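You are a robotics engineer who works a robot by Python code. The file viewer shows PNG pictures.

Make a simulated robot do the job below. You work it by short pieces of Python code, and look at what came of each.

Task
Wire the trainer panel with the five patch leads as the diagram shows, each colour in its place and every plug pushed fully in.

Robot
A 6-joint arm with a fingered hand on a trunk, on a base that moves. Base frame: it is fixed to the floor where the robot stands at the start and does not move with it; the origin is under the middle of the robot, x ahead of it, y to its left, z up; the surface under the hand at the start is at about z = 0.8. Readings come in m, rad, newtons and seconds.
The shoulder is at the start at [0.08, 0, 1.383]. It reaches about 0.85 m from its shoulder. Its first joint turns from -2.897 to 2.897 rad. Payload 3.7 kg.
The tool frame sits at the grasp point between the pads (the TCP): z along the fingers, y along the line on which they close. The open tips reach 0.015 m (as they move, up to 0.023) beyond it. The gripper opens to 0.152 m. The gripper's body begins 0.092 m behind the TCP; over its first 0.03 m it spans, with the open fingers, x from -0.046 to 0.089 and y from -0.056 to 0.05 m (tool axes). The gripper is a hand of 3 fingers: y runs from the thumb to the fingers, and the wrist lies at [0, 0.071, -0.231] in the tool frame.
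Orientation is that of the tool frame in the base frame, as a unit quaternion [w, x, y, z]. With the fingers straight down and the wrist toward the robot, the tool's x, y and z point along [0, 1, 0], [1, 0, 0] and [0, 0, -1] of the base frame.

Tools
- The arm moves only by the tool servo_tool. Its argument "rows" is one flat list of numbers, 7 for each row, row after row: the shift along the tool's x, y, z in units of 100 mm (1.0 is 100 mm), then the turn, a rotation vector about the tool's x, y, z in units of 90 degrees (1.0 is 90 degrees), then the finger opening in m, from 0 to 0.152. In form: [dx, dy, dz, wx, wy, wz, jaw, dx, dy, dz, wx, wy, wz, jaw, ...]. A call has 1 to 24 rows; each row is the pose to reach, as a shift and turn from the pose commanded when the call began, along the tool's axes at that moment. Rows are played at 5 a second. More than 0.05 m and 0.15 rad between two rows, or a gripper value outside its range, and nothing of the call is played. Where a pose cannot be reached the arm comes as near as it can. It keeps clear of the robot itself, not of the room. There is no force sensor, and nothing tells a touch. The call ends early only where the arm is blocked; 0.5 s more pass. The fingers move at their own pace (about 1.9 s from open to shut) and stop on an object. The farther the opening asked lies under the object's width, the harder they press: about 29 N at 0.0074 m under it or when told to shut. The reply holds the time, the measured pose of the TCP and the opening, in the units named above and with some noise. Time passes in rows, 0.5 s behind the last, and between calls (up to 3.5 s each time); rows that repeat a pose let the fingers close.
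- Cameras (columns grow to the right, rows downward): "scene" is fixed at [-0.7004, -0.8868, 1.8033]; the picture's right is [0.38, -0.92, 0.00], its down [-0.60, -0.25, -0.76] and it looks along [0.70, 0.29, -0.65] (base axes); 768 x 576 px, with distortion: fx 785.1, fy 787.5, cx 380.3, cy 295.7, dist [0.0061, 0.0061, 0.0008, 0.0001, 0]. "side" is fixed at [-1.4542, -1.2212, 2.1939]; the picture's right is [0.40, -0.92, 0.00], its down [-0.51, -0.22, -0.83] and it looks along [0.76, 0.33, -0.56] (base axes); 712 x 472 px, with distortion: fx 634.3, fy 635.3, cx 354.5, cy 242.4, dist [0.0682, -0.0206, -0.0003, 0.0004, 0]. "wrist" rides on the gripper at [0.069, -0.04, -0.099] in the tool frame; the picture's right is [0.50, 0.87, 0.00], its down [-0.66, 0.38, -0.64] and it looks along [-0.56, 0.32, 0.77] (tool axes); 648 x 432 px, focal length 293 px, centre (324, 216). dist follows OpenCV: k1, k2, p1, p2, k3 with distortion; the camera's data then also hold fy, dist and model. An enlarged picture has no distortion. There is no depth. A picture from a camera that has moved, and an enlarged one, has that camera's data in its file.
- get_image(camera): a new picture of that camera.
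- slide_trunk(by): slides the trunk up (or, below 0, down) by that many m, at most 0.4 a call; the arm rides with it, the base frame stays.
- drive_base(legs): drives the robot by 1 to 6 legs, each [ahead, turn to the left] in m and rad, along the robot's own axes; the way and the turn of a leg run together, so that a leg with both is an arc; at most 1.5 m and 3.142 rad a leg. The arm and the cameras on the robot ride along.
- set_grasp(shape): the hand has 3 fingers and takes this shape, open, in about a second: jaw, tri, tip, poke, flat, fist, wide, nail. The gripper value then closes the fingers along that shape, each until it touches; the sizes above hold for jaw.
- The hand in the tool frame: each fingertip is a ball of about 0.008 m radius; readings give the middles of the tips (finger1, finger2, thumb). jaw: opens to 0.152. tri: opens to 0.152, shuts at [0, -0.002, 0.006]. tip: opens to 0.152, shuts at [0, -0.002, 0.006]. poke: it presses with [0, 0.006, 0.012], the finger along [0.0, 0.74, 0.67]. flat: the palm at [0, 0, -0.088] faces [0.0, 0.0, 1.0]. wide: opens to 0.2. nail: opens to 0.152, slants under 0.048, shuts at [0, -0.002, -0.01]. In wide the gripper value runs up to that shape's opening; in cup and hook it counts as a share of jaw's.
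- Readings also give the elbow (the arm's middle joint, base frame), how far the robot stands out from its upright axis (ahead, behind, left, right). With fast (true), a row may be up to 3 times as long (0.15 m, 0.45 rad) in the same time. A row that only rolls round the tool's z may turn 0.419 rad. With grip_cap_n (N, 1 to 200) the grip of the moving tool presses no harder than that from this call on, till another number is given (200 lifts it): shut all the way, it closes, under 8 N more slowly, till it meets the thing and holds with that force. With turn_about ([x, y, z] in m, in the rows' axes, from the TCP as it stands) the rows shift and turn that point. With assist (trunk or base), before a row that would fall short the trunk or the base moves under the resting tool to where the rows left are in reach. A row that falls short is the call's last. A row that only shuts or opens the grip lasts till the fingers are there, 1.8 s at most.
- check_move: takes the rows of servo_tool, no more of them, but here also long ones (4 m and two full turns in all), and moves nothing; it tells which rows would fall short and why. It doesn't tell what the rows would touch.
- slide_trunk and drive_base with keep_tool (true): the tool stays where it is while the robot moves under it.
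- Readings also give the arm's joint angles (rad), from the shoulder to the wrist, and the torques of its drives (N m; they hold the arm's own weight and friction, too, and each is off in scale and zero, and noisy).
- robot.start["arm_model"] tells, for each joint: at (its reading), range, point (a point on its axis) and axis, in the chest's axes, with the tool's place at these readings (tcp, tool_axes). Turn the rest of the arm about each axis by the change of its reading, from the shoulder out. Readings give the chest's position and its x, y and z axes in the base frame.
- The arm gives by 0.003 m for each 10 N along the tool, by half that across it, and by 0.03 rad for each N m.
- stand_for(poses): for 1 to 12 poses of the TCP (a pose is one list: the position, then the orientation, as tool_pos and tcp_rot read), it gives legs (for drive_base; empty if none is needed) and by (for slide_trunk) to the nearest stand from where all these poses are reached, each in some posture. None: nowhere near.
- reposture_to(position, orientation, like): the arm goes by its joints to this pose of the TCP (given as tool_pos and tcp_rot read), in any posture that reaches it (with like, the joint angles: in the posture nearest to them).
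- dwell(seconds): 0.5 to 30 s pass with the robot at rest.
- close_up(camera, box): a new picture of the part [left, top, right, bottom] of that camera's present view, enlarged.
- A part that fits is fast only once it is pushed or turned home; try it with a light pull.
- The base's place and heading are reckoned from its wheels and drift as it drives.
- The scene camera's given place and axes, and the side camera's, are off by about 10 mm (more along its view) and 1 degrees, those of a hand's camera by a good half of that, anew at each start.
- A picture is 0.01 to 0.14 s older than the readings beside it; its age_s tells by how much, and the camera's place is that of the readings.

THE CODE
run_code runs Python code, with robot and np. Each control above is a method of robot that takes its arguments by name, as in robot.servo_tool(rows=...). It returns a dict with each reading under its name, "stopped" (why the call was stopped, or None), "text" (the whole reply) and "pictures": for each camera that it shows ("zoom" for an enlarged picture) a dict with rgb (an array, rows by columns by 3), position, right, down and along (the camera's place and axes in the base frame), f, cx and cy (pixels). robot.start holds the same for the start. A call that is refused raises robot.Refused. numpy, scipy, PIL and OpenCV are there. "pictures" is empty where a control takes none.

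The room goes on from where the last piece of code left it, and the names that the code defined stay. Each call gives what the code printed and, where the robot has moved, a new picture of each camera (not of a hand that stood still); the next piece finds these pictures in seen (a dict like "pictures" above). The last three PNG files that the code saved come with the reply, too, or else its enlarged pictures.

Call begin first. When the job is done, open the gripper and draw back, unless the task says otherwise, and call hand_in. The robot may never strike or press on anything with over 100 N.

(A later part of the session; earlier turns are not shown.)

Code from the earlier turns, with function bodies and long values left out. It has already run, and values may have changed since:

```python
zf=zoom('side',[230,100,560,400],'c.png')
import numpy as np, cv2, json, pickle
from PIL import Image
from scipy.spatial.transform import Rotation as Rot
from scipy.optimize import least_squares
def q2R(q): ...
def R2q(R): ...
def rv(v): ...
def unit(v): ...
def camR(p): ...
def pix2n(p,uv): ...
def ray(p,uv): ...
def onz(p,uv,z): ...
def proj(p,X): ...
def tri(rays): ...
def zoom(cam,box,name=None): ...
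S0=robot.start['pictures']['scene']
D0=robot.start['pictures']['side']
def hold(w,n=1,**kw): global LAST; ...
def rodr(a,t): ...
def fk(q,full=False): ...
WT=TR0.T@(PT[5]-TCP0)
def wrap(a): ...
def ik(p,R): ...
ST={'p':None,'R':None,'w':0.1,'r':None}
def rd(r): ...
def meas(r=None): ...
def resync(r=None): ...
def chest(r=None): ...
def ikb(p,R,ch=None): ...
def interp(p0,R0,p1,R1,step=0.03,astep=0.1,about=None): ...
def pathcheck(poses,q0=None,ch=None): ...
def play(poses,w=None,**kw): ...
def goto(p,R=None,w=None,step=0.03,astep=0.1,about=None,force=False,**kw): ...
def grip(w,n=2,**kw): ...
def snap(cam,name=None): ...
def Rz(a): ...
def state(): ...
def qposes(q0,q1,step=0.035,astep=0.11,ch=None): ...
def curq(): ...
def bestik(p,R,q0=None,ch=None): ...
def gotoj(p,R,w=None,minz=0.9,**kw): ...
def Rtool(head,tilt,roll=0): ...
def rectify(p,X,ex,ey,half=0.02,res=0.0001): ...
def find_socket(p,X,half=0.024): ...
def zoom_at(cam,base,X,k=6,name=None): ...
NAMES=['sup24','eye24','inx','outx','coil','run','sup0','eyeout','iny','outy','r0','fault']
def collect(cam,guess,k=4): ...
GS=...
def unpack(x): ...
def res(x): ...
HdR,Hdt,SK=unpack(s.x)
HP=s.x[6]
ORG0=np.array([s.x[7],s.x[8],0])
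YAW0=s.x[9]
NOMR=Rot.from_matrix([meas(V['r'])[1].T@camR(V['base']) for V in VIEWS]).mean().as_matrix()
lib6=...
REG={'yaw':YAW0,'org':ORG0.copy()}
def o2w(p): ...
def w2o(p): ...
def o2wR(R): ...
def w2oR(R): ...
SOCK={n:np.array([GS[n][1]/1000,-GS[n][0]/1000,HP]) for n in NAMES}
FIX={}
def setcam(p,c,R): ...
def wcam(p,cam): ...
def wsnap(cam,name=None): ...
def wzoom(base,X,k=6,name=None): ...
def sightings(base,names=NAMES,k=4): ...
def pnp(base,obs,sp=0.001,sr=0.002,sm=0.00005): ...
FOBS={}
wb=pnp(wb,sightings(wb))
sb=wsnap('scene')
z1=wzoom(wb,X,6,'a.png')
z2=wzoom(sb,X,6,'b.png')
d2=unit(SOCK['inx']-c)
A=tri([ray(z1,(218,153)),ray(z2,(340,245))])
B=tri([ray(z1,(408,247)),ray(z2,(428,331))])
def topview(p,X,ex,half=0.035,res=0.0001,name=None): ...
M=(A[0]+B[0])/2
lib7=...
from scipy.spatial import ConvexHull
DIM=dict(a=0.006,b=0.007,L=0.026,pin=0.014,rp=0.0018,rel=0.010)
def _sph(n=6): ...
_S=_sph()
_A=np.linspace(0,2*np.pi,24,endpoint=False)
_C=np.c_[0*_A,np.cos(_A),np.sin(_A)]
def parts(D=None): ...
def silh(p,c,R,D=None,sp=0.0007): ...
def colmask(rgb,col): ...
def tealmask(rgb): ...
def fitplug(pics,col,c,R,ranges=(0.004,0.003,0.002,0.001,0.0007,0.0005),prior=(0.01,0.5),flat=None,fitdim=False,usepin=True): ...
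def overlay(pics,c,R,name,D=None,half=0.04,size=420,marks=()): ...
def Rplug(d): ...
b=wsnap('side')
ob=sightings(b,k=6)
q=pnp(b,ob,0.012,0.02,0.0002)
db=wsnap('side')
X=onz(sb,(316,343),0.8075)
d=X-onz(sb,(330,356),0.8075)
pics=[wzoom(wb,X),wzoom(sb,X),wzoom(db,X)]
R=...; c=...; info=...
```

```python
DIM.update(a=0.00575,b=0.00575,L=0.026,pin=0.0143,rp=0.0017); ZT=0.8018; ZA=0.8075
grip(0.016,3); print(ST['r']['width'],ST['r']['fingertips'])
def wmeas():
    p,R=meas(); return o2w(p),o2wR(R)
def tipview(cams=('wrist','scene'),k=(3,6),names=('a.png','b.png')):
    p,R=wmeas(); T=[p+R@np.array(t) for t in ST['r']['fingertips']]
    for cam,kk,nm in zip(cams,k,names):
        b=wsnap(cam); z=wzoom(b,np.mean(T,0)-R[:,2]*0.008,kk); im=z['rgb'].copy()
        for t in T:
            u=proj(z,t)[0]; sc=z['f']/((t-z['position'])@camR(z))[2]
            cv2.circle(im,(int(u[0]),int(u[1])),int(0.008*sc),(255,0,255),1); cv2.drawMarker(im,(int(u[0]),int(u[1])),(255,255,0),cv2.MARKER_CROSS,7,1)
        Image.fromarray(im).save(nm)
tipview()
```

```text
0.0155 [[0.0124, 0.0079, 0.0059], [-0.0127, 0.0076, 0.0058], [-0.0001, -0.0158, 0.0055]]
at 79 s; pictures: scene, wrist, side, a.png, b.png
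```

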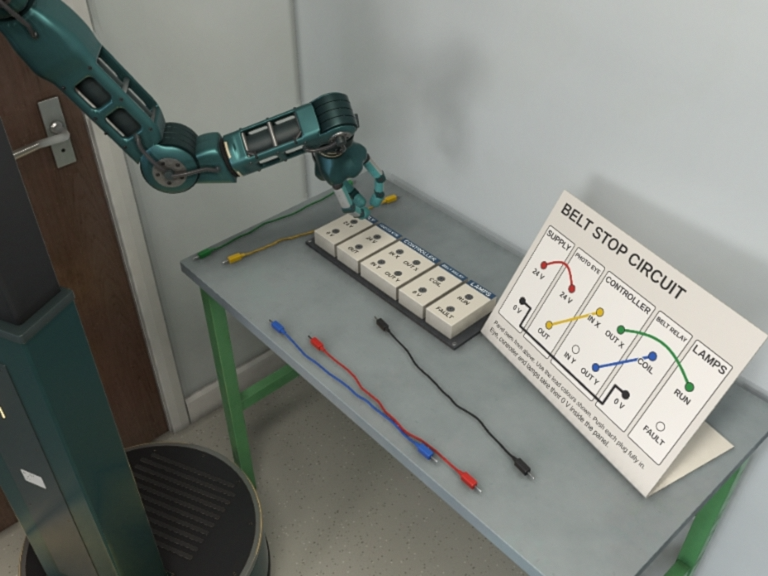

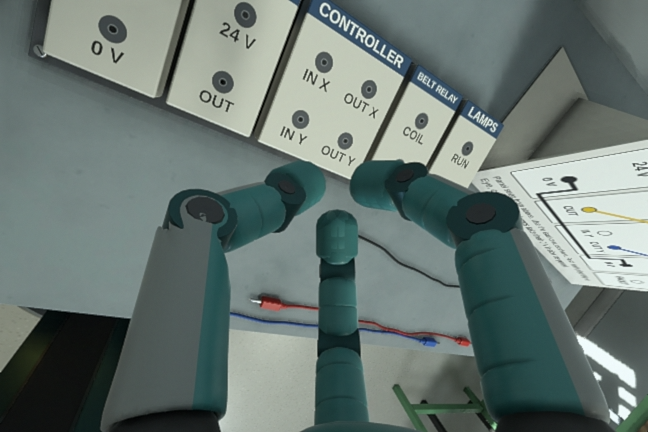

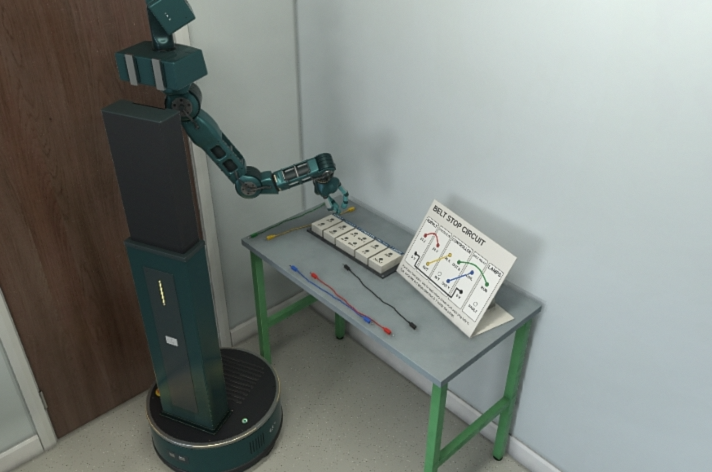

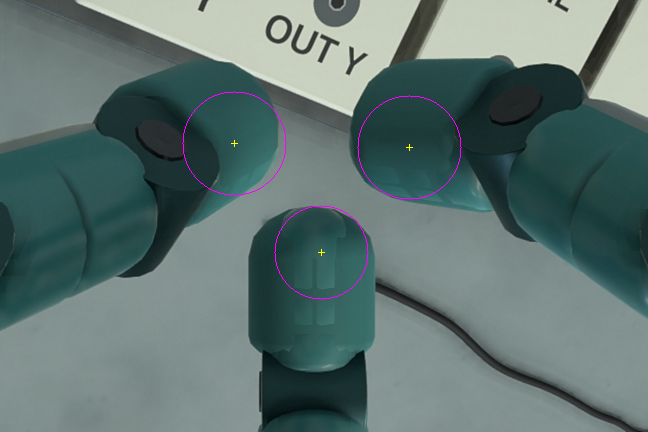

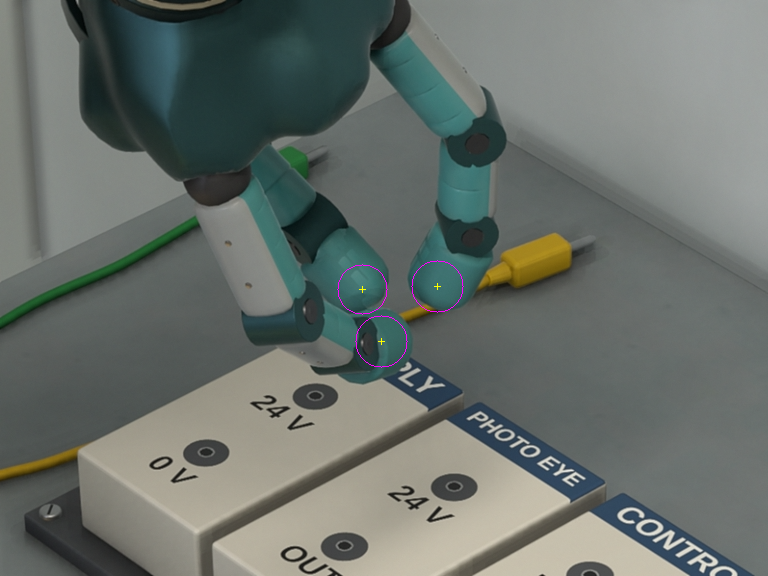

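```python
def locate_flat(col,u_body,u_cable,base,extra=()):
    X=onz(base,u_body,ZA); d=unit(X-onz(base,u_cable,ZA))
    pics=[z for z in [wzoom(b,X) for b in (base,)+tuple(extra)] if z is not None]
    c,R,info=fitplug(pics,col,X+d*0.013,Rplug(d),flat=ZA,ranges=(0.005,0.004,0.003,0.002,0.001,0.0007))
    return c,R,info,pics
PL={}
ims=[]
for n,col,u,v in [('green1','green',(204,254),(216,249)),('green2','green',(346,185),(335,190)),('yel1','yellow',(234,259),(247,255)),('yel2','yellow',(390,199),(379,204)),('blue1','blue',(278,326),(288,336)),('blue2','blue',(425,452),(413,442)),('red1','red',(316,343),(328,353)),('red2','red',(469,482),(456,471)),('blk1','black',(382,324),(391,334)),('blk2','black',(522,466),(510,455))]:
    c,R,info,pics=locate_flat(col,u,v,sb); PL[n]=(c,R); print(n,c,round(np.degrees(np.arctan2(R[1,0],R[0,0])),1),info)
    overlay(pics,c,R,'t.png',size=200); ims.append(np.array(Image.open('t.png')))
Image.fromarray(np.vstack([np.hstack(ims[:5]),np.hstack(ims[5:])])).save('a.png')
lib8=r'''
TOPROLL={'thumb':0,'f1':120,'f2':-120}
def Rgrasp(theta,top='thumb'):
    """tool axes in the plug frame"""
    t=np.radians(theta); z=np.array([np.sin(t),0,-np.cos(t)]); y=np.array([-np.cos(t),0,-np.sin(t)])
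    R=np.array([np.cross(y,z),y,z]).T
    return R@Rz(np.radians({'thumb':0,'f1':-120,'f2':120}[top]))
def pgrasp(theta,back=0.020,up=0.004,r=0.016):
    """TCP in the plug frame; side tips 'back' behind the front face and 'up' over the plug's axis"""
    t=np.radians(theta); z=np.array([np.sin(t),0,-np.cos(t)]); u=np.array([np.cos(t),0,np.sin(t)])
    return np.array([-back,0,up])+0.5*r*u-0.006*z
def Rins(lean):
    """plug frame when it stands in a socket, upper face toward heading lean (deg)"""
    z=Rz(np.radians(lean))@[1,0,0]; x=np.array([0,0,-1.]); return np.array([x,np.cross(z,x),z]).T
def chest_at(x,y,h,z): return np.array([x,y,z]),Rz(np.radians(h))
def margin_at(p,R,ch):
    s=ikb(p,R,ch); 
    if not s: return -9,None
    b=max(s,key=lambda a:a[1]); return min(b[1],b[2]*15),b[0]
'''
open('lib8.py','w').write(lib8); exec(lib8)
print(Rgrasp(45,'f1')@[0.866,0.5,0])
for st in [(-0.55,0.05,24),(-0.55,-0.05,0),(-0.55,-0.15,0),(-0.55,-0.25,0),(-0.55,-0.35,0)]:
    print(st)
    for top in('thumb','f1'):
        out=[]
        for n,(c,R) in PL.items():
            m=max((margin_at(c+R@pgrasp(45),R@Rgrasp(45,top),chest_at(*st,z))[0],z) for z in np.arange(1.15,1.48,0.04)); out.append('%s %.2f@%.2f'%(n,m[0],m[1]))
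        print('  ',top,' '.join(out)); out=[]
        for n in ['sup24','inx','run','sup0','r0']:
            R=Rins(180); c=SOCK[n]
            m=max((margin_at(c+R@pgrasp(45),R@Rgrasp(45,top),chest_at(*st,z))[0],z) for z in np.arange(1.15,1.48,0.04)); out.append('%s %.2f@%.2f'%(n,m[0],m[1]))
        print('       ',' '.join(out))
```

```text
green1 [-0.2348  0.1634  0.8075] 179.9 {'n': [154], 'med': 0.28}
green2 [0.1821 0.164  0.8075] 4.6 {'n': [40], 'med': 0.1}
yel1 [-0.1966  0.1097  0.8075] 171.7 {'n': [158], 'med': 0.38}
yel2 [0.2157 0.0487 0.8075] -7.2 {'n': [134], 'med': 0.21}
blue1 [-0.243  -0.1078  0.8075] 90.0 {'n': [124], 'med': 0.14}
blue2 [-0.2435 -0.5248  0.8075] -90.1 {'n': [149], 'med': 0.18}
red1 [-0.2166 -0.192   0.8075] 87.7 {'n': [129], 'med': 0.2}
red2 [-0.2336 -0.6089  0.8075] -92.2 {'n': [153], 'med': 0.18}
blk1 [-0.0928 -0.2348  0.8075] 82.0 {'n': [119], 'med': 0.22}
blk2 [-0.1549 -0.6473  0.8075] -98.4 {'n': [145], 'med': 0.35}
[ 0.7071 -0.      0.7071]
(-0.55, 0.05, 24)
   thumb green1 -0.82@1.27 green2 0.58@1.27 yel1 -0.89@1.23 yel2 0.53@1.27 blue1 -0.58@1.27 blue2 1.08@1.23 red1 -0.59@1.15 red2 0.60@1.15 blk1 -9.00@1.47 blk2 -9.00@1.47
        sup24 0.58@1.47 inx 0.51@1.39 run 0.26@1.19 sup0 0.65@1.47 r0 0.42@1.35
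   f1 green1 0.15@1.43 green2 0.55@1.23 yel1 0.21@1.39 yel2 0.55@1.19 blue1 0.09@1.39 blue2 0.82@1.27 red1 -0.10@1.27 red2 0.37@1.15 blk1 -9.00@1.47 blk2 -9.00@1.47
        sup24 1.16@1.39 inx 1.11@1.39 run 0.34@1.15 sup0 1.13@1.43 r0 0.49@1.39
(-0.55, -0.05, 0)
   thumb green1 -0.65@1.23 green2 0.85@1.23 yel1 -0.67@1.23 yel2 0.82@1.19 blue1 -0.31@1.39 blue2 1.12@1.31 red1 -0.44@1.31 red2 1.17@1.27 blk1 -0.28@1.19 blk2 0.84@1.15
        sup24 0.72@1.47 inx 0.64@1.47 run 0.46@1.39 sup0 0.63@1.47 r0 0.67@1.47
   f1 green1 0.01@1.35 green2 0.63@1.23 yel1 0.02@1.35 yel2 0.65@1.19 blue1 0.21@1.47 blue2 1.07@1.39 red1 0.07@1.43 red2 0.89@1.31 blk1 -0.06@1.27 blk2 0.77@1.19
        sup24 1.04@1.39 inx 1.14@1.39 run 0.70@1.39 sup0 1.02@1.43 r0 1.12@1.43
(-0.55, -0.15, 0)
   thumb green1 -0.52@1.15 green2 0.74@1.15 yel1 -0.56@1.15 yel2 0.81@1.15 blue1 -0.10@1.43 blue2 1.00@1.35 red1 -0.22@1.39 red2 1.13@1.31 blk1 -0.08@1.31 blk2 0.93@1.23
        sup24 0.58@1.43 inx 0.71@1.47 run 0.61@1.43 sup0 0.67@1.47 r0 0.65@1.47
   f1 green1 -0.06@1.27 green2 0.51@1.15 yel1 -0.17@1.27 yel2 0.65@1.15 blue1 0.14@1.47 blue2 1.11@1.43 red1 0.23@1.47 red2 1.10@1.39 blk1 -0.01@1.35 blk2 0.99@1.31
        sup24 0.82@1.39 inx 1.15@1.39 run 1.22@1.39 sup0 0.77@1.43 r0 1.12@1.43
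(-0.55, -0.25, 0)
   thumb green1 -9.00@1.47 green2 -9.00@1.47 yel1 -9.00@1.47 yel2 0.09@1.15 blue1 0.21@1.47 blue2 0.64@1.43 red1 0.00@1.43 red2 0.89@1.35 blk1 0.07@1.35 blk2 0.75@1.31
        sup24 0.53@1.39 inx 0.59@1.47 run 0.66@1.47 sup0 0.58@1.43 r0 0.63@1.47
   f1 green1 -9.00@1.47 green2 -9.00@1.47 yel1 -9.00@1.47 yel2 0.12@1.15 blue1 0.19@1.47 blue2 0.96@1.47 red1 0.15@1.47 red2 1.10@1.43 blk1 0.04@1.39 blk2 1.19@1.39
        sup24 0.62@1.35 inx 0.90@1.39 run 1.13@1.39 sup0 0.58@1.39 r0 1.12@1.43
(-0.55, -0.35, 0)
   thumb green1 -9.00@1.47 green2 -9.00@1.47 yel1 -9.00@1.47 yel2 -9.00@1.47 blue1 0.53@1.43 blue2 0.31@1.47 red1 0.26@1.43 red2 0.54@1.43 blk1 0.31@1.39 blk2 0.50@1.35
        sup24 0.42@1.31 inx 0.57@1.43 run 0.71@1.47 sup0 0.43@1.35 r0 0.64@1.47
   f1 green1 -9.00@1.47 green2 -9.00@1.47 yel1 -9.00@1.47 yel2 -9.00@1.47 blue1 0.33@1.47 blue2 0.60@1.39 red1 0.20@1.47 red2 0.97@1.47 blk1 0.19@1.43 blk2 0.89@1.35
        sup24 0.43@1.23 inx 0.68@1.35 run 1.12@1.39 sup0 0.40@1.31 r0 0.90@1.43
at 79 s; pictures: t.png, a.png
```

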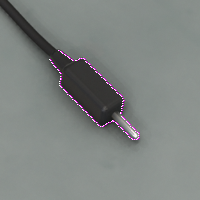

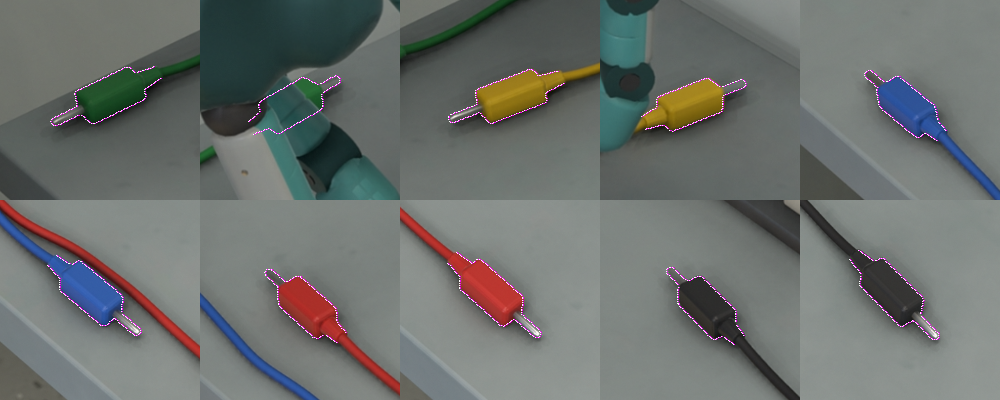

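```python
for u in [(190,418),(150,432),(235,400),(60,500)]: print('floor',onz(sb,u,0.0))
for u in [(450,400),(520,465),(250,350)]: print('floor side',onz(db,u,0.0))
for q in ([0.9,0.35,0,1.5,0,-1.8,0],[0.9,0.4,0,1.6,0,-1.9,0],[0.9,0.2,0,1.7,0,-1.9,0]):
    p,R=fk(q); print(p+chest()[0],R[:,2])
print(w2o([-0.55,-0.33,0]),np.degrees(REG['yaw']))
```

```text
floor [-0.2064  0.4854  0.    ]
floor [-0.3217  0.5187  0.    ]
floor [-0.0664  0.4541 -0.    ]
floor [-0.6207  0.4743  0.    ]
floor side [ 0.3141 -0.4938  0.    ]
floor side [ 0.2585 -0.9055  0.    ]
floor side [-0.1661  0.3836  0.    ]
[ 0.4005 -0.4046  0.9663] [ 0.423  -0.533  -0.7328]
[ 0.4112 -0.4181  1.0183] [ 0.4452 -0.561  -0.6979]
[ 0.3626 -0.3568  0.9554] [ 0.3997 -0.5037 -0.7659]
[-0.155  -0.3475  0.    ] -24.127952388110806
at 79 s; pictures: none, as the robot has not moved
```

```python
play(qposes(curq(),[1.3,0.4,0,1.6,0,-1.85,0]),0.03); state()
r=rd(robot.drive_base(legs=[[0,float(np.radians(65.9))],[-0.38,0],[0,float(-np.pi/2)]])); print(r['text']); resync()
b=r['robot x, y, heading']; print(o2w([b[0],b[1],0]),np.degrees(b[2]-REG['yaw']))
```

```text
t 81.3 pos [0.2244, -0.5229, 1.0238] w 0.0296 q [1.3, 0.4, 0.0, 1.606, -0.005, -1.859, -0.002] chest [-0.0004, -0.0005, 1.4533] base [-0.0009, 0.0027, 0.001]
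time_s: 90.2
tool_pos: [-0.1523, -0.9205, 1.0242]
tcp_rot: [0.408, 0.911, -0.055, -0.027]
width: 0.0296
shape: jaw
fingertips: [[0.0203, 0.0124, 0.0061], [-0.02, 0.0121, 0.0059], [0.0003, -0.0233, 0.0074]]
joint angles: [1.3, 0.4, 0.0, 1.604, -0.005, -1.859, 0.0]
joint torques: [0.07, 10.71, -0.04, 3.75, 0.09, 0.21, 0.0]
elbow: [-0.1062, -0.5446, 1.1568]
trunk travel left (down, up): [-0.814, 0.026]
robot x, y, heading: [-0.1575, -0.3524, -0.391]
stands out: [0.284, 0.268, 0.304, 0.554]
chest position: [-0.1592, -0.3517, 1.4545]
chest axes: [[0.9236, -0.3833, 0.0001], [0.3833, 0.9236, 0.0002], [-0.0002, -0.0002, 1.0]]
[-0.5503 -0.3355  0.    ] 1.7253025984956187
at 90 s; pictures: scene, wrist, side
```

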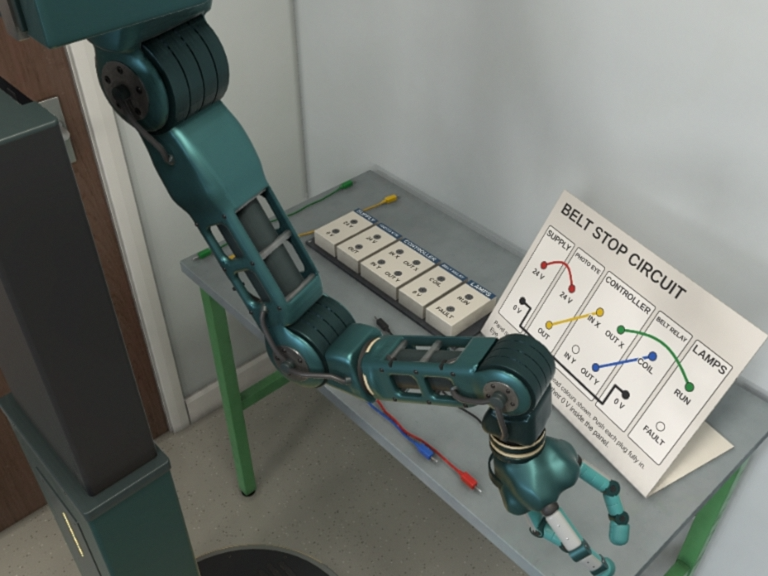

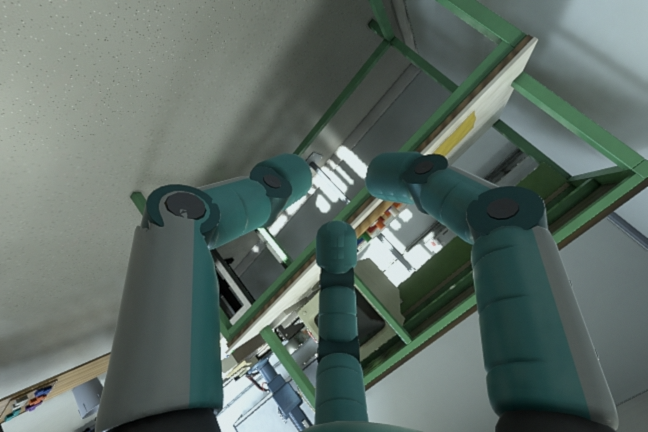

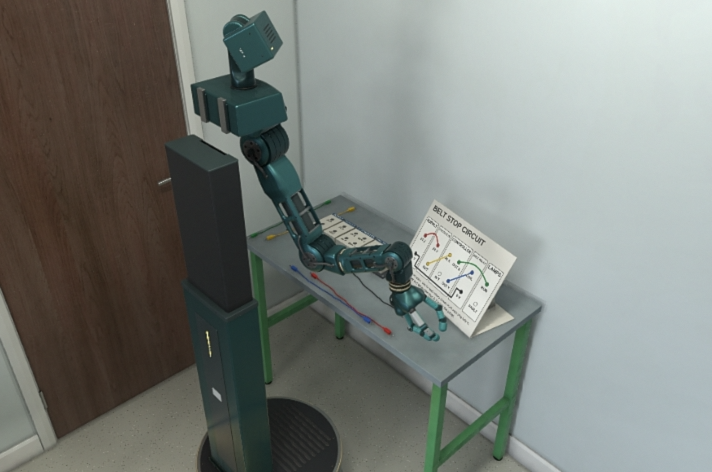

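```python
lib9=r'''
EF=[np.array([0.866,0.5,0]),np.array([-0.866,0.5,0]),np.array([0,-1.,0])]; EZ=np.array([0,0,1.])
HAX=unit([0,-0.6427,0.7661])
def handsph(w):
    r=w/2+0.008; S=[]
    for e,n in zip(EF,('f1','f2','th')):
        k=np.clip((r-0.016)/0.068,0,1)
        a=e*(r+0.002*(1-k))+EZ*0.004; b=e*(r+0.018*(1-k))+EZ*(-0.012-0.006*k); c=e*(0.05+0.02*k)+EZ*(-0.040-0.003*k); d=e*0.04-EZ*0.088
        S+=[(a,0.0108,n+'tip'),(b,0.011,n+'dip'),((b+c)/2,0.011,n+'mid'),(c,0.012,n+'pip'),((c+d)/2,0.012,n+'prox'),(d,0.014,n+'base'),(e*0.03-EZ*0.108,0.024,'palm')]
    S+=[(np.array([0,0,-0.125]),0.044,'palm'),(np.array([0.069,-0.04,-0.106]),0.021,'cam'),(WT,0.052,'wrist'),(WT+HAX*0.04,0.042,'neck'),(WT+HAX*0.08,0.038,'neck')]
    return S
def boxd(P,lo,hi):
    d=np.maximum(np.array(lo)-P,P-np.array(hi)); return np.linalg.norm(np.maximum(d,0),axis=1)+np.minimum(d.max(1),0)
_c0=np.array([0.035,-0.381,0.802]);_c1=np.array([-0.053,-0.794,0.802]);_cu=np.array([0.121,-0.026,0.281])
_CR=np.array([unit(_c1-_c0),unit(_cu),np.cross(unit(_c1-_c0),unit(_cu))]).T
PLUGGED={}
def obst(P):
    o={'table':boxd(P,[-0.277,-0.95,0.7],[0.27,0.185,ZT]),'panel':boxd(P,[-0.036,-0.364,0.7],[0.088,0.034,HP]),'wall':0.27-P[:,0],'door':0.45-P[:,1],
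       'card':boxd((P-_c0)@_CR,[-0.005,0,-0.01],[0.43,0.31,0.01])}
    for n in PLUGGED: o['plug_'+n]=boxd(P,SOCK[n]+[-0.006,-0.006,0],SOCK[n]+[0.006,0.006,0.04])
    return o
def clearance(p,R,w,q=None,ch=None,skip=()):
    """world pose; returns sorted (distance, part, obstacle)"""
    S=handsph(w); P=[p+R@s[0] for s in S]; rad=[s[1] for s in S]; nm=[s[2] for s in S]
    if q is not None:
        c,C=ch or wchest(); pts=fk(q,True)[2]@C.T+c
        for t in(0,0.33,0.66): P.append(pts[3]+(pts[5]-pts[3])*t); rad.append(0.06 if t==0 else 0.045); nm.append('forearm')
    P=np.array(P); out=[]
    for k,d in obst(P).items():
        d=d-np.array(rad)
        for i in np.argsort(d)[:8]:
            if not any(s in nm[i] or s==k for s in skip): out.append((round(float(d[i]),4),nm[i],k)); break
    return sorted(out)
def wchest():
    c,C=chest(); return o2w(c),o2wR(C)
def wcmd(): return o2w(ST['p']),o2wR(ST['R'])
def wmeas():
    p,R=meas(); return o2w(p),o2wR(R)
def checkw(poses,w,minclear=0.01,skip=(),q0=None,ch=None):
    q=curq() if q0 is None else q0; ch=ch or wchest(); worst=(9,); mm=9; jump=0; sl=9
    for p,R in poses:
        s=ikb(p,R,ch)
        if not s: return dict(ok=False,why='reach',p=p)
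        k=min(s,key=lambda a:np.abs(a[0]-q).sum()); jump=max(jump,np.abs(k[0]-q).max()); q=k[0]; mm=min(mm,k[1]); sl=min(sl,k[2])
        worst=min(worst,clearance(p,R,w,q,ch,skip)[0])
    return dict(ok=bool(mm>0.02 and jump<0.7 and worst[0]>minclear),margin=round(float(mm),2),slack=round(float(sl),3),jump=round(float(jump),2),clear=worst,q=q)
def wplay(poses,w=None,minclear=0.01,skip=(),dry=False,**kw):
    c=checkw(poses,ST['w'] if w is None else (max(w) if isinstance(w,list) else w),minclear,skip)
    if dry: return c
    if not c['ok']: raise RuntimeError('path %s'%c)
    play([(w2o(p),w2oR(R)) for p,R in poses],w,**kw); return c
def wgoto(p,R=None,w=None,step=0.03,astep=0.1,about=None,**kw):
    p0,R0=wcmd(); return wplay(interp(p0,R0,np.array(p,float),R0 if R is None else R,step,astep,about),w,**kw)
def wmove(d,**kw): return wgoto(wcmd()[0]+np.array(d,float),**kw)
def wgotoj(p,R,w=None,step=0.035,astep=0.11,**kw):
    s=bestik(np.array(p,float),R,ch=wchest())
    if s is None: raise RuntimeError('no ik')
    poses=qposes(curq(),s[0],step,astep,ch=wchest()); poses[-1]=(np.array(p,float),R)
    return wplay(poses,w,**kw)
def register(verbose=True):
    """refit odometry -> panel frame from the sockets that the hand camera sees"""
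    for it in range(2):
        b=wsnap('wrist'); ob=sightings(b,k=3 if it==0 else 4)
        if len(ob)<3: print('few sockets',len(ob)); return None
        A=np.array([o[1][:2] for o in ob]); B=A+np.array([o[3][:2] for o in ob]); a=A-A.mean(0); bb=B-B.mean(0)
        th=np.arctan2((a[:,0]*bb[:,1]-a[:,1]*bb[:,0]).sum(),(a*bb).sum()); t=np.r_[B.mean(0),0]-Rz(th)@np.r_[A.mean(0),0]
        REG['org']=w2o(t); REG['yaw']+=th
        if verbose: print('register',len(ob),t*1000,np.degrees(th))
    return b
def wcam_ref(k=4):
    b=wsnap('wrist'); ob=sightings(b,k=k); return pnp(b,ob) if len(ob)>=2 else b
def wstate():
    p,R=wmeas(); print('t',ST['r']['time_s'],'p',p,'w',ST['r']['width'],'tips',ST['r']['fingertips'],'q',ST['r']['joint angles'],'chest z',ST['r']['chest position'][2])
'''
open('lib9.py','w').write(lib9); exec(lib9)
print(wgotoj([-0.05,-0.20,0.98],Rtool(-10,25,70),w=0.12)); wstate()
b=register()
print(wchest())
```

```text
{'ok': True, 'margin': 0.16, 'slack': 0.136, 'jump': 0.06, 'clear': (0.0373, 'f1tip', 'card'), 'q': array([-0.208 ,  0.171 ,  0.    ,  1.82  ,  0.5285, -1.568 ,  1.5992])}
t 96.3 p [-0.0512 -0.2012  0.979 ] w 0.1195 tips [[0.0589, 0.0332, 0.0067], [-0.059, 0.0352, 0.0071], [0.0002, -0.0676, 0.0059]] q [-0.208, 0.169, 0.0, 1.826, 0.52, -1.571, 1.599] chest z 1.4525
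register 7 [-1.9077  4.2393  0.    ] 0.6606503165809282
register 7 [ 0.019  -0.0569  0.    ] -0.004598042546481726
(array([-0.5547, -0.3329,  1.4525]), array([[ 0.9999, -0.0174, -0.0003],
       [ 0.0174,  0.9999,  0.0006],
       [ 0.0003, -0.0006,  1.    ]]))
at 96 s; pictures: scene, wrist, side, 289_zoom.png, 290_zoom.png, 291_zoom.png
```

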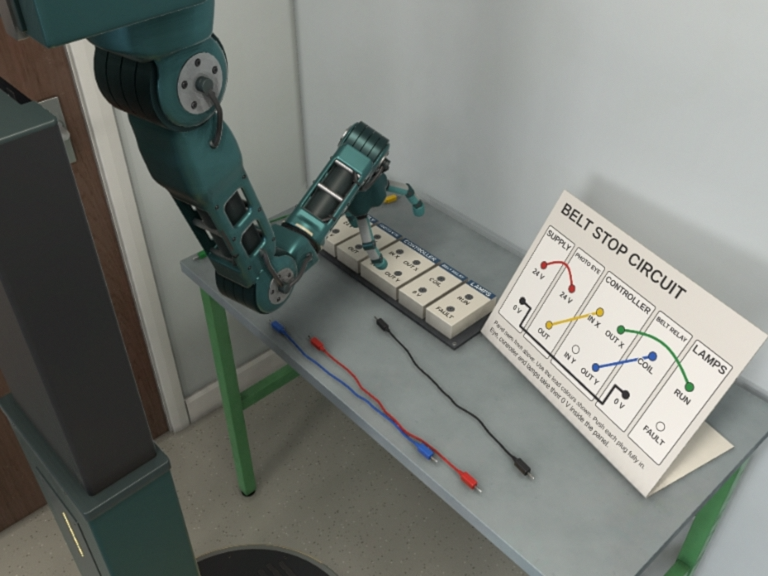

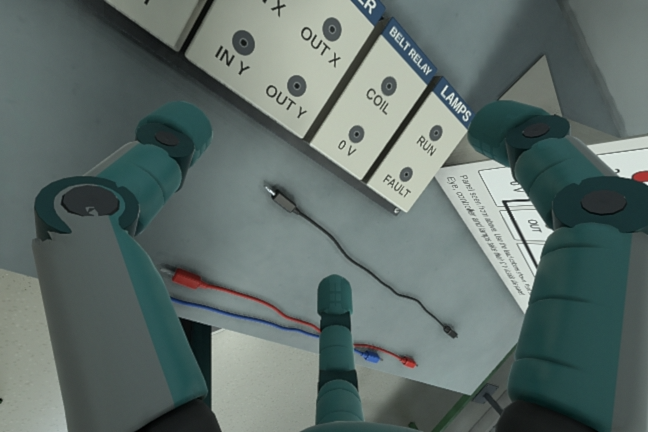

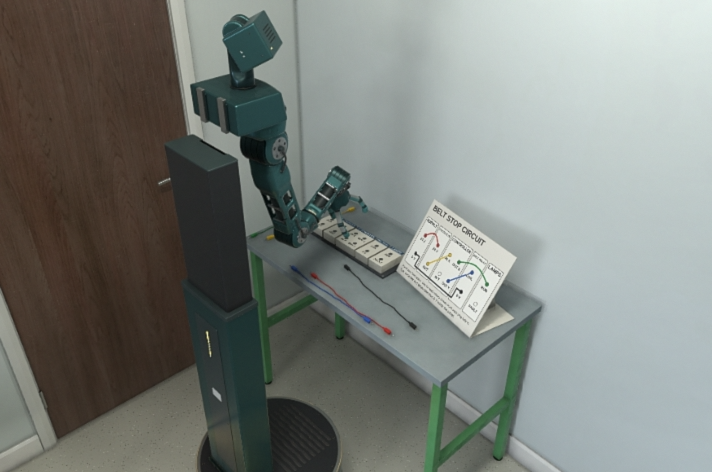

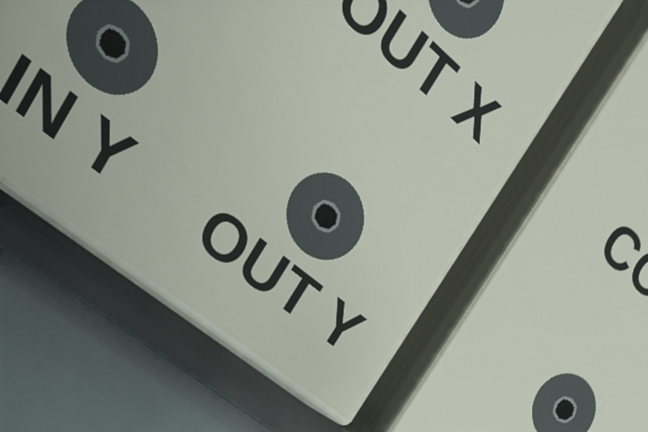

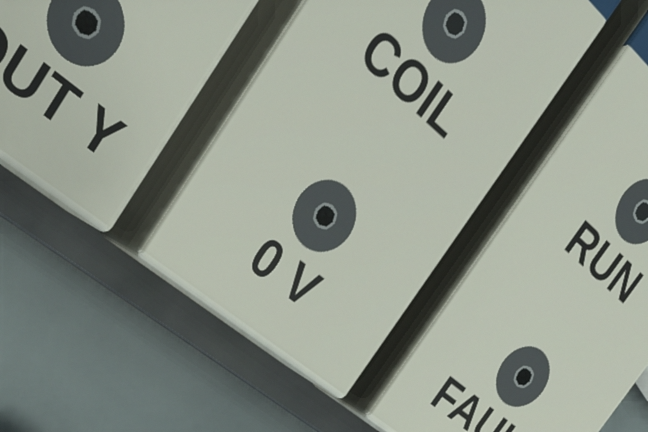

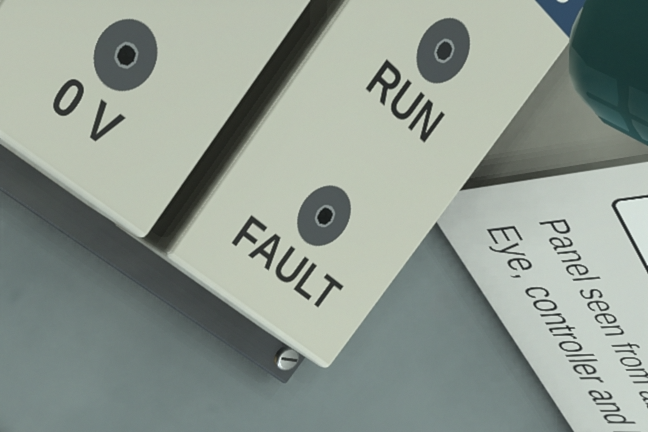

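```python
lib10=r'''
def dummy(): Image.fromarray(np.zeros((8,8,3),np.uint8)).save('z.png')
CT=np.array([0.0693,-0.04,-0.0995])+NOMR@Hdt; CR=NOMR@HdR
def tool_from_cam(b):
    R=camR(b)@CR.T; return b['position']-R@CT,R
def toolcam(p):
    q=setcam(p,CT,CR); return q
def tipsw(b):
    p,R=tool_from_cam(b); return [p+R@np.array(t) for t in ST['r']['fingertips']]
'''
open('lib10.py','w').write(lib10); exec(lib10)
c,R=PL['red1']; TH=45
pg=c+R@pgrasp(TH,back=0.019,up=0.0045); Rg=R@Rgrasp(TH)
print(bestik(pg,Rg,ch=wchest()), clearance(pg,Rg,0.016)[:3])
print(wgotoj(pg+[0,0,0.05],Rg,w=0.026,dry=True))
print(wgotoj(pg+[0,0,0.05],Rg,w=0.026)); wstate()
wb=wcam_ref(); print(wb.get('pnp')); sb=wsnap('scene')
pics=[wzoom(wb,c,4),wzoom(sb,c)]
c2,R2,info=fitplug(pics[:1],'red',c,R,flat=ZA); print(c2-c,info); overlay(pics,c2,R2,'a.png',marks=tipsw(wb))
print(tool_from_cam(wb)[0]-wcmd()[0],wmeas()[0]-wcmd()[0])
```

```text
(array([ 0.3679,  0.1163,  0.    ,  0.8216,  1.314 , -1.7667,  0.8979]), np.float64(0.24044102267418976), np.float64(0.025434341848032394)) [(0.0001, 'f2tip', 'table'), (0.1195, 'cam', 'panel'), (0.2172, 'wrist', 'card')]
{'ok': True, 'margin': 0.18, 'slack': 0.069, 'jump': 0.09, 'clear': (0.0447, 'f2tip', 'table'), 'q': array([ 0.3679, -0.0062,  0.    ,  1.2107,  1.3741, -1.827 ,  1.1644])}
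{'ok': True, 'margin': 0.18, 'slack': 0.069, 'jump': 0.09, 'clear': (0.0447, 'f2tip', 'table'), 'q': array([ 0.3679, -0.0062,  0.    ,  1.2107,  1.3741, -1.827 ,  1.1644])}
t 98.9 p [-0.2169 -0.2108  0.8729] w 0.0261 tips [[0.0179, 0.0102, 0.0056], [-0.0179, 0.0106, 0.0054], [-0.0002, -0.0212, 0.0056]] q [0.372, -0.005, 0.0, 1.203, 1.377, -1.826, 1.155] chest z 1.4537
None
[-0.0011 -0.0009  0.    ] {'n': [22], 'med': 0.2}
[ 0.0011 -0.0015  0.0014] [ 0.0004 -0.0012  0.001 ]
at 99 s; pictures: scene, wrist, side, a.png
```

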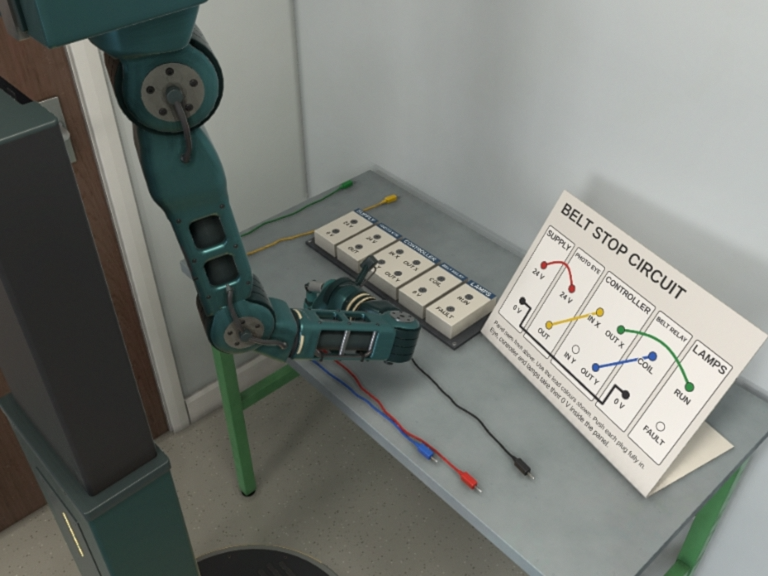

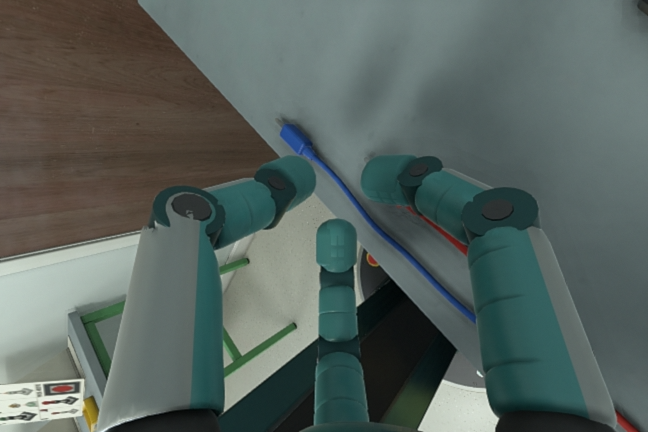

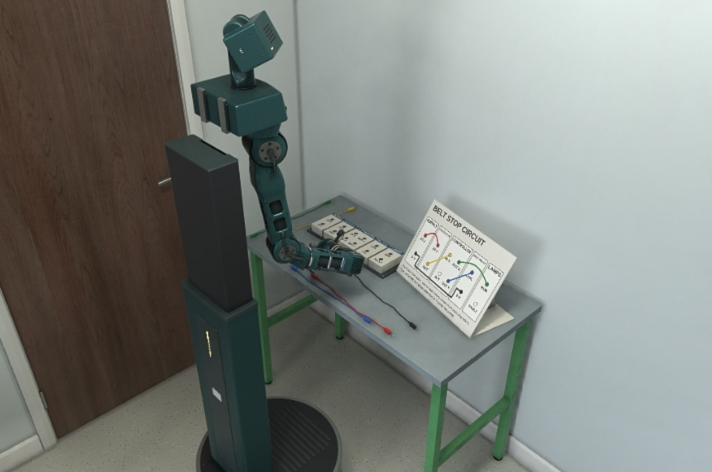

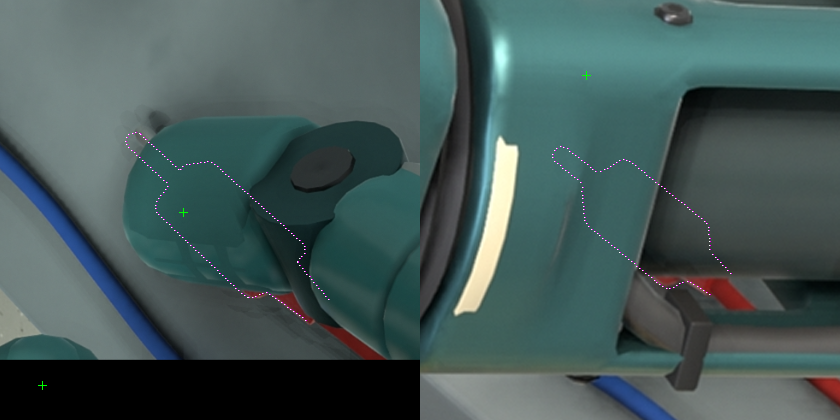

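```python
print(wgoto(pg-Rg[:,2]*0.03,Rg,w=0.03,step=0.015)); wstate()
wb=wsnap('wrist'); pics=[wzoom(wb,c-R[:,0]*0.01,3)]
c2,R2,info=fitplug(pics[:1],'red',c,R,flat=ZA); print(c2-c,np.degrees(Rot.from_matrix(R.T@R2).as_rotvec()),info); overlay(pics,c2,R2,'a.png',marks=tipsw(wb),size=600)
c3,R3,info=fitplug(pics[:1],'red',c2,R2,ranges=(0.001,0.0007,0.0005)); print(c3-c,np.degrees(Rot.from_matrix(R.T@R3).as_rotvec()),info)
print(tool_from_cam(wb)[0]-wcmd()[0],wmeas()[0]-wcmd()[0])
```

```text
{'ok': True, 'margin': 0.15, 'slack': 0.041, 'jump': 0.08, 'clear': (0.0189, 'f2tip', 'table'), 'q': array([ 0.4416,  0.0744,  0.    ,  0.9781,  1.2964, -1.8561,  0.9945])}
t 100.0 p [-0.2172 -0.2327  0.8449] w 0.0303 tips [[0.0207, 0.0107, 0.0066], [-0.0197, 0.0124, 0.0061], [0.0001, -0.0229, 0.0055]] q [0.45, 0.077, 0.0, 0.977, 1.299, -1.862, 0.995] chest z 1.4537
[ 0.0013 -0.0004  0.    ] [ 0.1216 -0.0138 -0.0595] {'n': [122], 'med': 0.19}
[ 0.0014 -0.0005  0.0003] [ 0.8357 -0.5068 -0.2906] {'n': [121], 'med': 0.14}
[ 0.0012 -0.0011  0.0017] [ 0.001  -0.0018  0.0018]
at 100 s; pictures: scene, wrist, side, a.png
```

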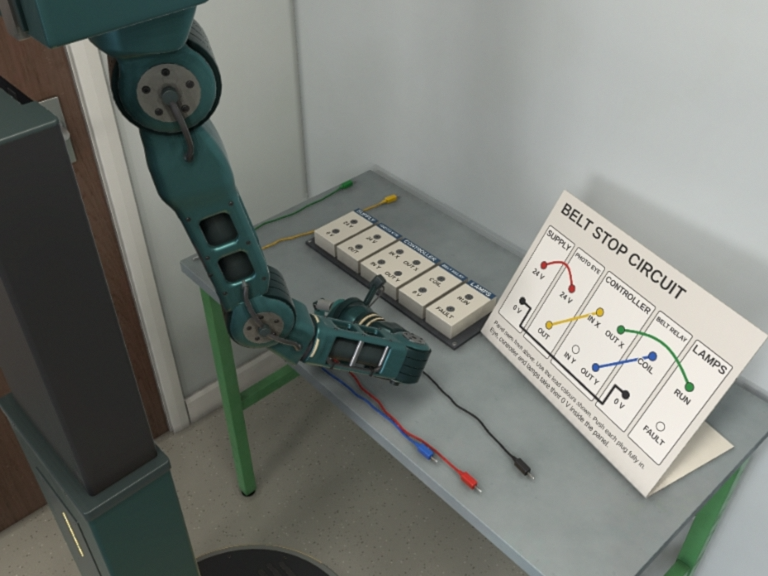

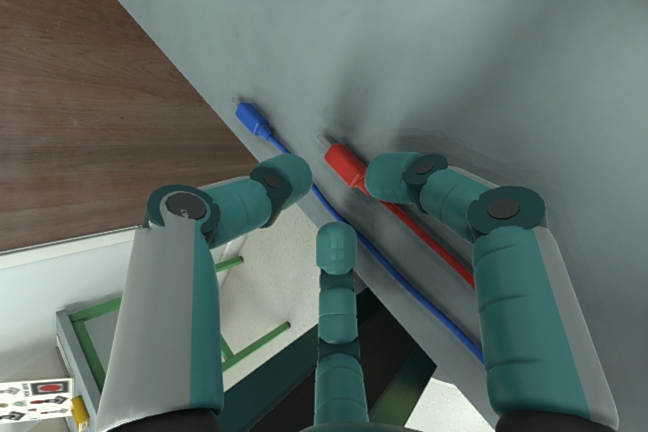

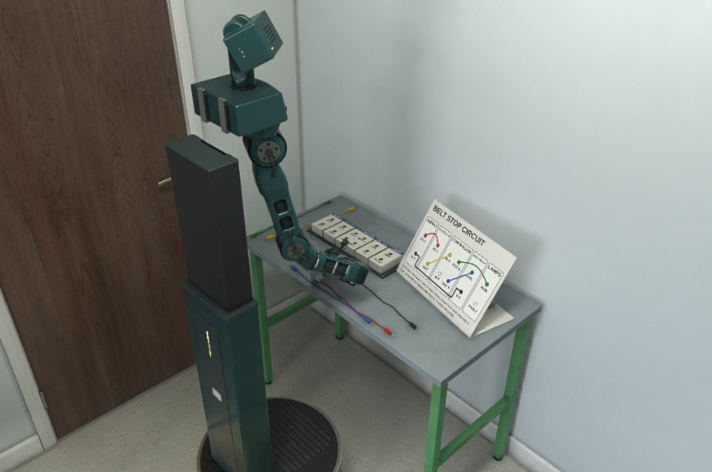

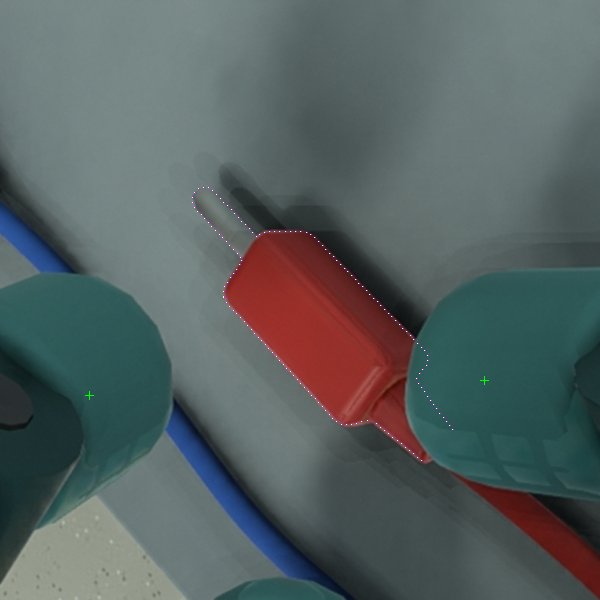

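```python
def rel_report(col,c,R,name=None,flat=None,k=3,ranges=(0.003,0.002,0.001,0.0007,0.0005),prior=(0.01,0.5)):
    wb=wsnap('wrist'); z=wzoom(wb,c-R[:,0]*0.008,k)
    c2,R2,info=fitplug([z],col,c,R,flat=flat,ranges=ranges,prior=prior); T=tipsw(wb); pt,Rt=tool_from_cam(wb)
    print('plug',c2,'ax',R2[:,0],'up',R2[:,2],info,'w',ST['r']['width'])
    print('  tips in plug frame mm',[np.round(R2.T@(t-c2)*1000,1).tolist() for t in T],'tool-cmd',np.round((pt-wcmd()[0])*1000,1))
    print('  tips',ST['r']['fingertips'],'tq',ST['r']['joint torques'])
    if name: overlay([z],c2,R2,name,marks=T,size=500)
    return c2,R2,wb
c,R=c2,R2; off=tool_from_cam(wb)[0]-wcmd()[0]
pg=c+R@pgrasp(TH,back=0.019,up=0.0045)-off; Rg=R@Rgrasp(TH)
wgoto(pg+[0,0,0.012],Rg,w=0.024,step=0.01,skip=('tip',),minclear=0.003)
for dz in (0.004,0.002):
    wgoto(pg+[0,0,dz],Rg,step=0.004,skip=('tip','dip'),minclear=0.003); c,R,wb=rel_report('red',c,R,'a.png',flat=ZA)
```

```text
plug [-0.2174 -0.1917  0.8075] ax [0.0357 0.9994 0.    ] up [ 0.0002 -0.      1.    ] {'n': [124], 'med': 0.32} w 0.0253
  tips in plug frame mm [[-20.2, -17.2, 5.9], [-19.9, 16.5, 5.9], [1.4, -0.0, 26.8]] tool-cmd [-0.5  0.2  0.4]
  tips [[0.0171, 0.0101, 0.0056], [-0.0166, 0.0101, 0.0056], [-0.0003, -0.0198, 0.0061]] tq [0.04, 6.36, 0.51, 1.51, 0.78, -0.6, -0.09]
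plug [-0.2163 -0.1934  0.8075] ax [0.0366 0.9993 0.    ] up [ 0.0006 -0.      1.    ] {'n': [129], 'med': 0.28} w 0.0253
  tips in plug frame mm [[-20.0, -16.8, 4.4], [-19.7, 16.9, 4.3], [1.6, 0.4, 25.2]] tool-cmd [ 0.1 -1.2  0.8]
  tips [[0.0171, 0.0101, 0.0056], [-0.0166, 0.0101, 0.0056], [-0.0003, -0.0198, 0.0061]] tq [-0.15, 6.04, 0.56, 2.01, 0.89, -0.59, -0.09]
at 103 s; pictures: scene, wrist, side, a.png
```

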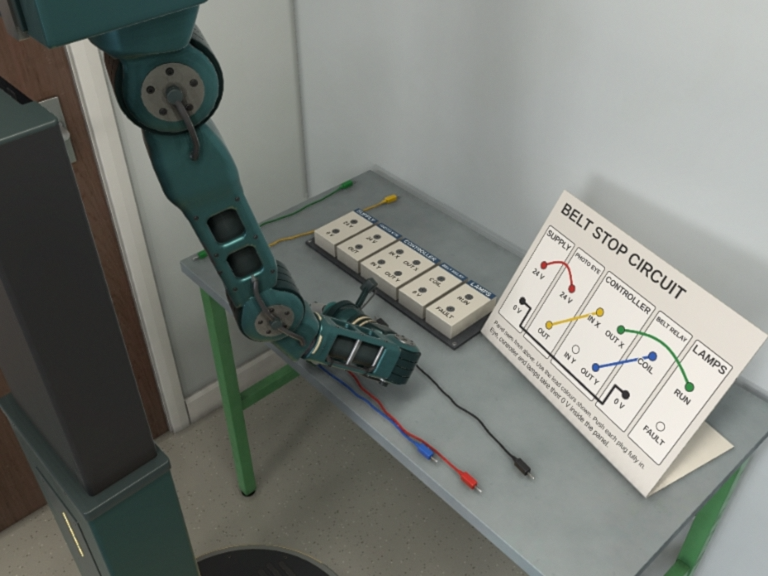

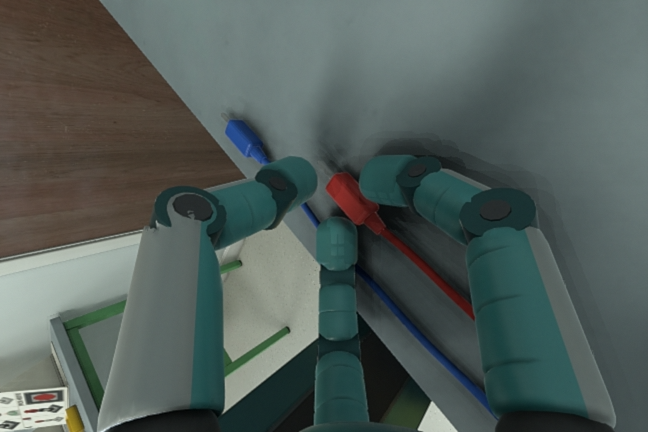

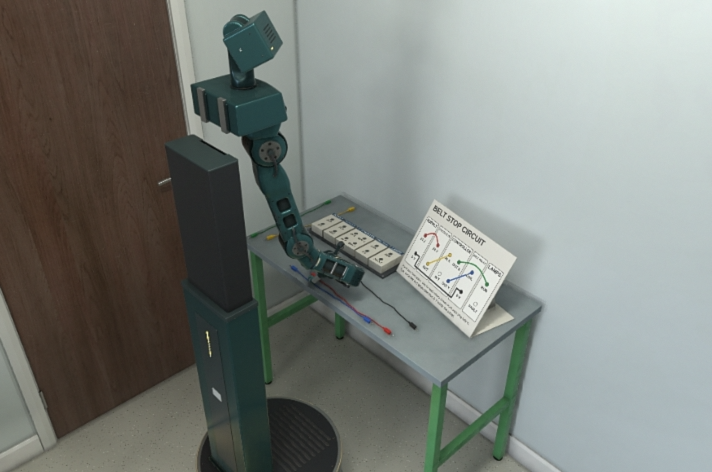

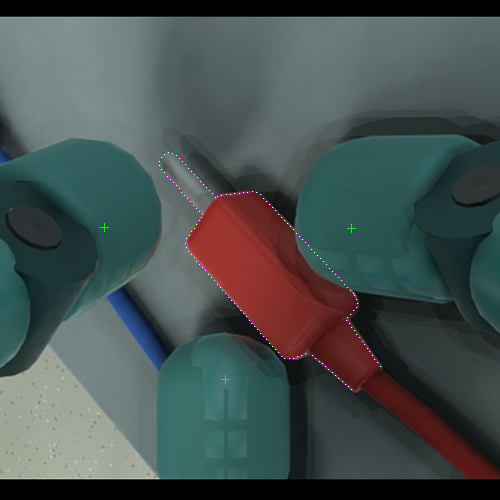

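```python
lib7=lib7.replace("np.array([(cn[2]-flat)/0.0001,","np.array([(cn[2]-flat)/(0.0001 if p['f']>3000 else 0.002),"); exec(lib7); DIM.update(a=0.00575,b=0.00575,L=0.026,pin=0.0143,rp=0.0017)
lib7=lib7.replace("DIM=dict(a=0.006,b=0.007,L=0.026,pin=0.014,rp=0.0018,rel=0.010)","DIM=dict(a=0.00575,b=0.00575,L=0.026,pin=0.0143,rp=0.0017,rel=0.010)"); open('lib7.py','w').write(lib7)
c,R,wb=rel_report('red',c,R,flat=ZA)
for dz in (0.001,0.0,-0.001):
    wgoto(pg+[0,0,dz],Rg,step=0.004,skip=('tip','dip'),minclear=0.002); c,R,wb=rel_report('red',c,R,'a.png',flat=ZA)
```

```text
plug [-0.2163 -0.1934  0.8076] ax [ 0.037   0.9993 -0.0001] up [0.0006 0.0001 1.    ] {'n': [130], 'med': 0.23} w 0.0253
  tips in plug frame mm [[-19.9, -16.8, 4.3], [-19.7, 16.9, 4.2], [1.6, 0.5, 25.1]] tool-cmd [ 0.1 -1.2  0.8]
  tips [[0.0171, 0.0101, 0.0056], [-0.0166, 0.0101, 0.0056], [-0.0003, -0.0198, 0.0061]] tq [-0.15, 6.04, 0.56, 2.01, 0.89, -0.59, -0.09]
plug [-0.215  -0.1927  0.8074] ax [0.0378 0.9993 0.0001] up [ 0.0008 -0.0001  1.    ] {'n': [130], 'med': 0.27} w 0.0253
  tips in plug frame mm [[-20.1, -17.2, 3.4], [-19.8, 16.5, 3.3], [1.5, 0.1, 24.3]] tool-cmd [ 1.7 -0.7  0.7]
  tips [[0.0171, 0.0101, 0.0056], [-0.0166, 0.0101, 0.0056], [-0.0003, -0.0198, 0.0061]] tq [0.02, 6.19, 0.16, 1.43, 0.89, -0.62, -0.06]
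plug [-0.215  -0.1931  0.8074] ax [ 0.0376  0.9993 -0.0002] up [0.0008 0.0001 1.    ] {'n': [129], 'med': 0.23} w 0.0253
  tips in plug frame mm [[-20.1, -17.3, 2.8], [-19.9, 16.4, 2.7], [1.4, 0.0, 23.6]] tool-cmd [ 1.9 -1.1  1.1]
  tips [[0.0171, 0.0101, 0.0056], [-0.0166, 0.0101, 0.0056], [-0.0003, -0.0198, 0.0061]] tq [-0.66, 6.05, 0.13, 1.31, 0.64, -0.44, -0.1]
plug [-0.2151 -0.1931  0.8074] ax [0.0372 0.9993 0.    ] up [ 0.0008 -0.      1.    ] {'n': [126], 'med': 0.23} w 0.0252
  tips in plug frame mm [[-20.3, -17.4, 2.7], [-20.0, 16.3, 2.6], [1.3, -0.1, 23.5]] tool-cmd [ 2.  -1.3  2. ]
  tips [[0.0171, 0.0101, 0.0056], [-0.0166, 0.0101, 0.0056], [-0.0003, -0.0198, 0.0061]] tq [0.35, 5.97, 0.06, 1.7, 0.23, -0.23, -0.07]
at 104 s; pictures: scene, wrist, side, a.png
```

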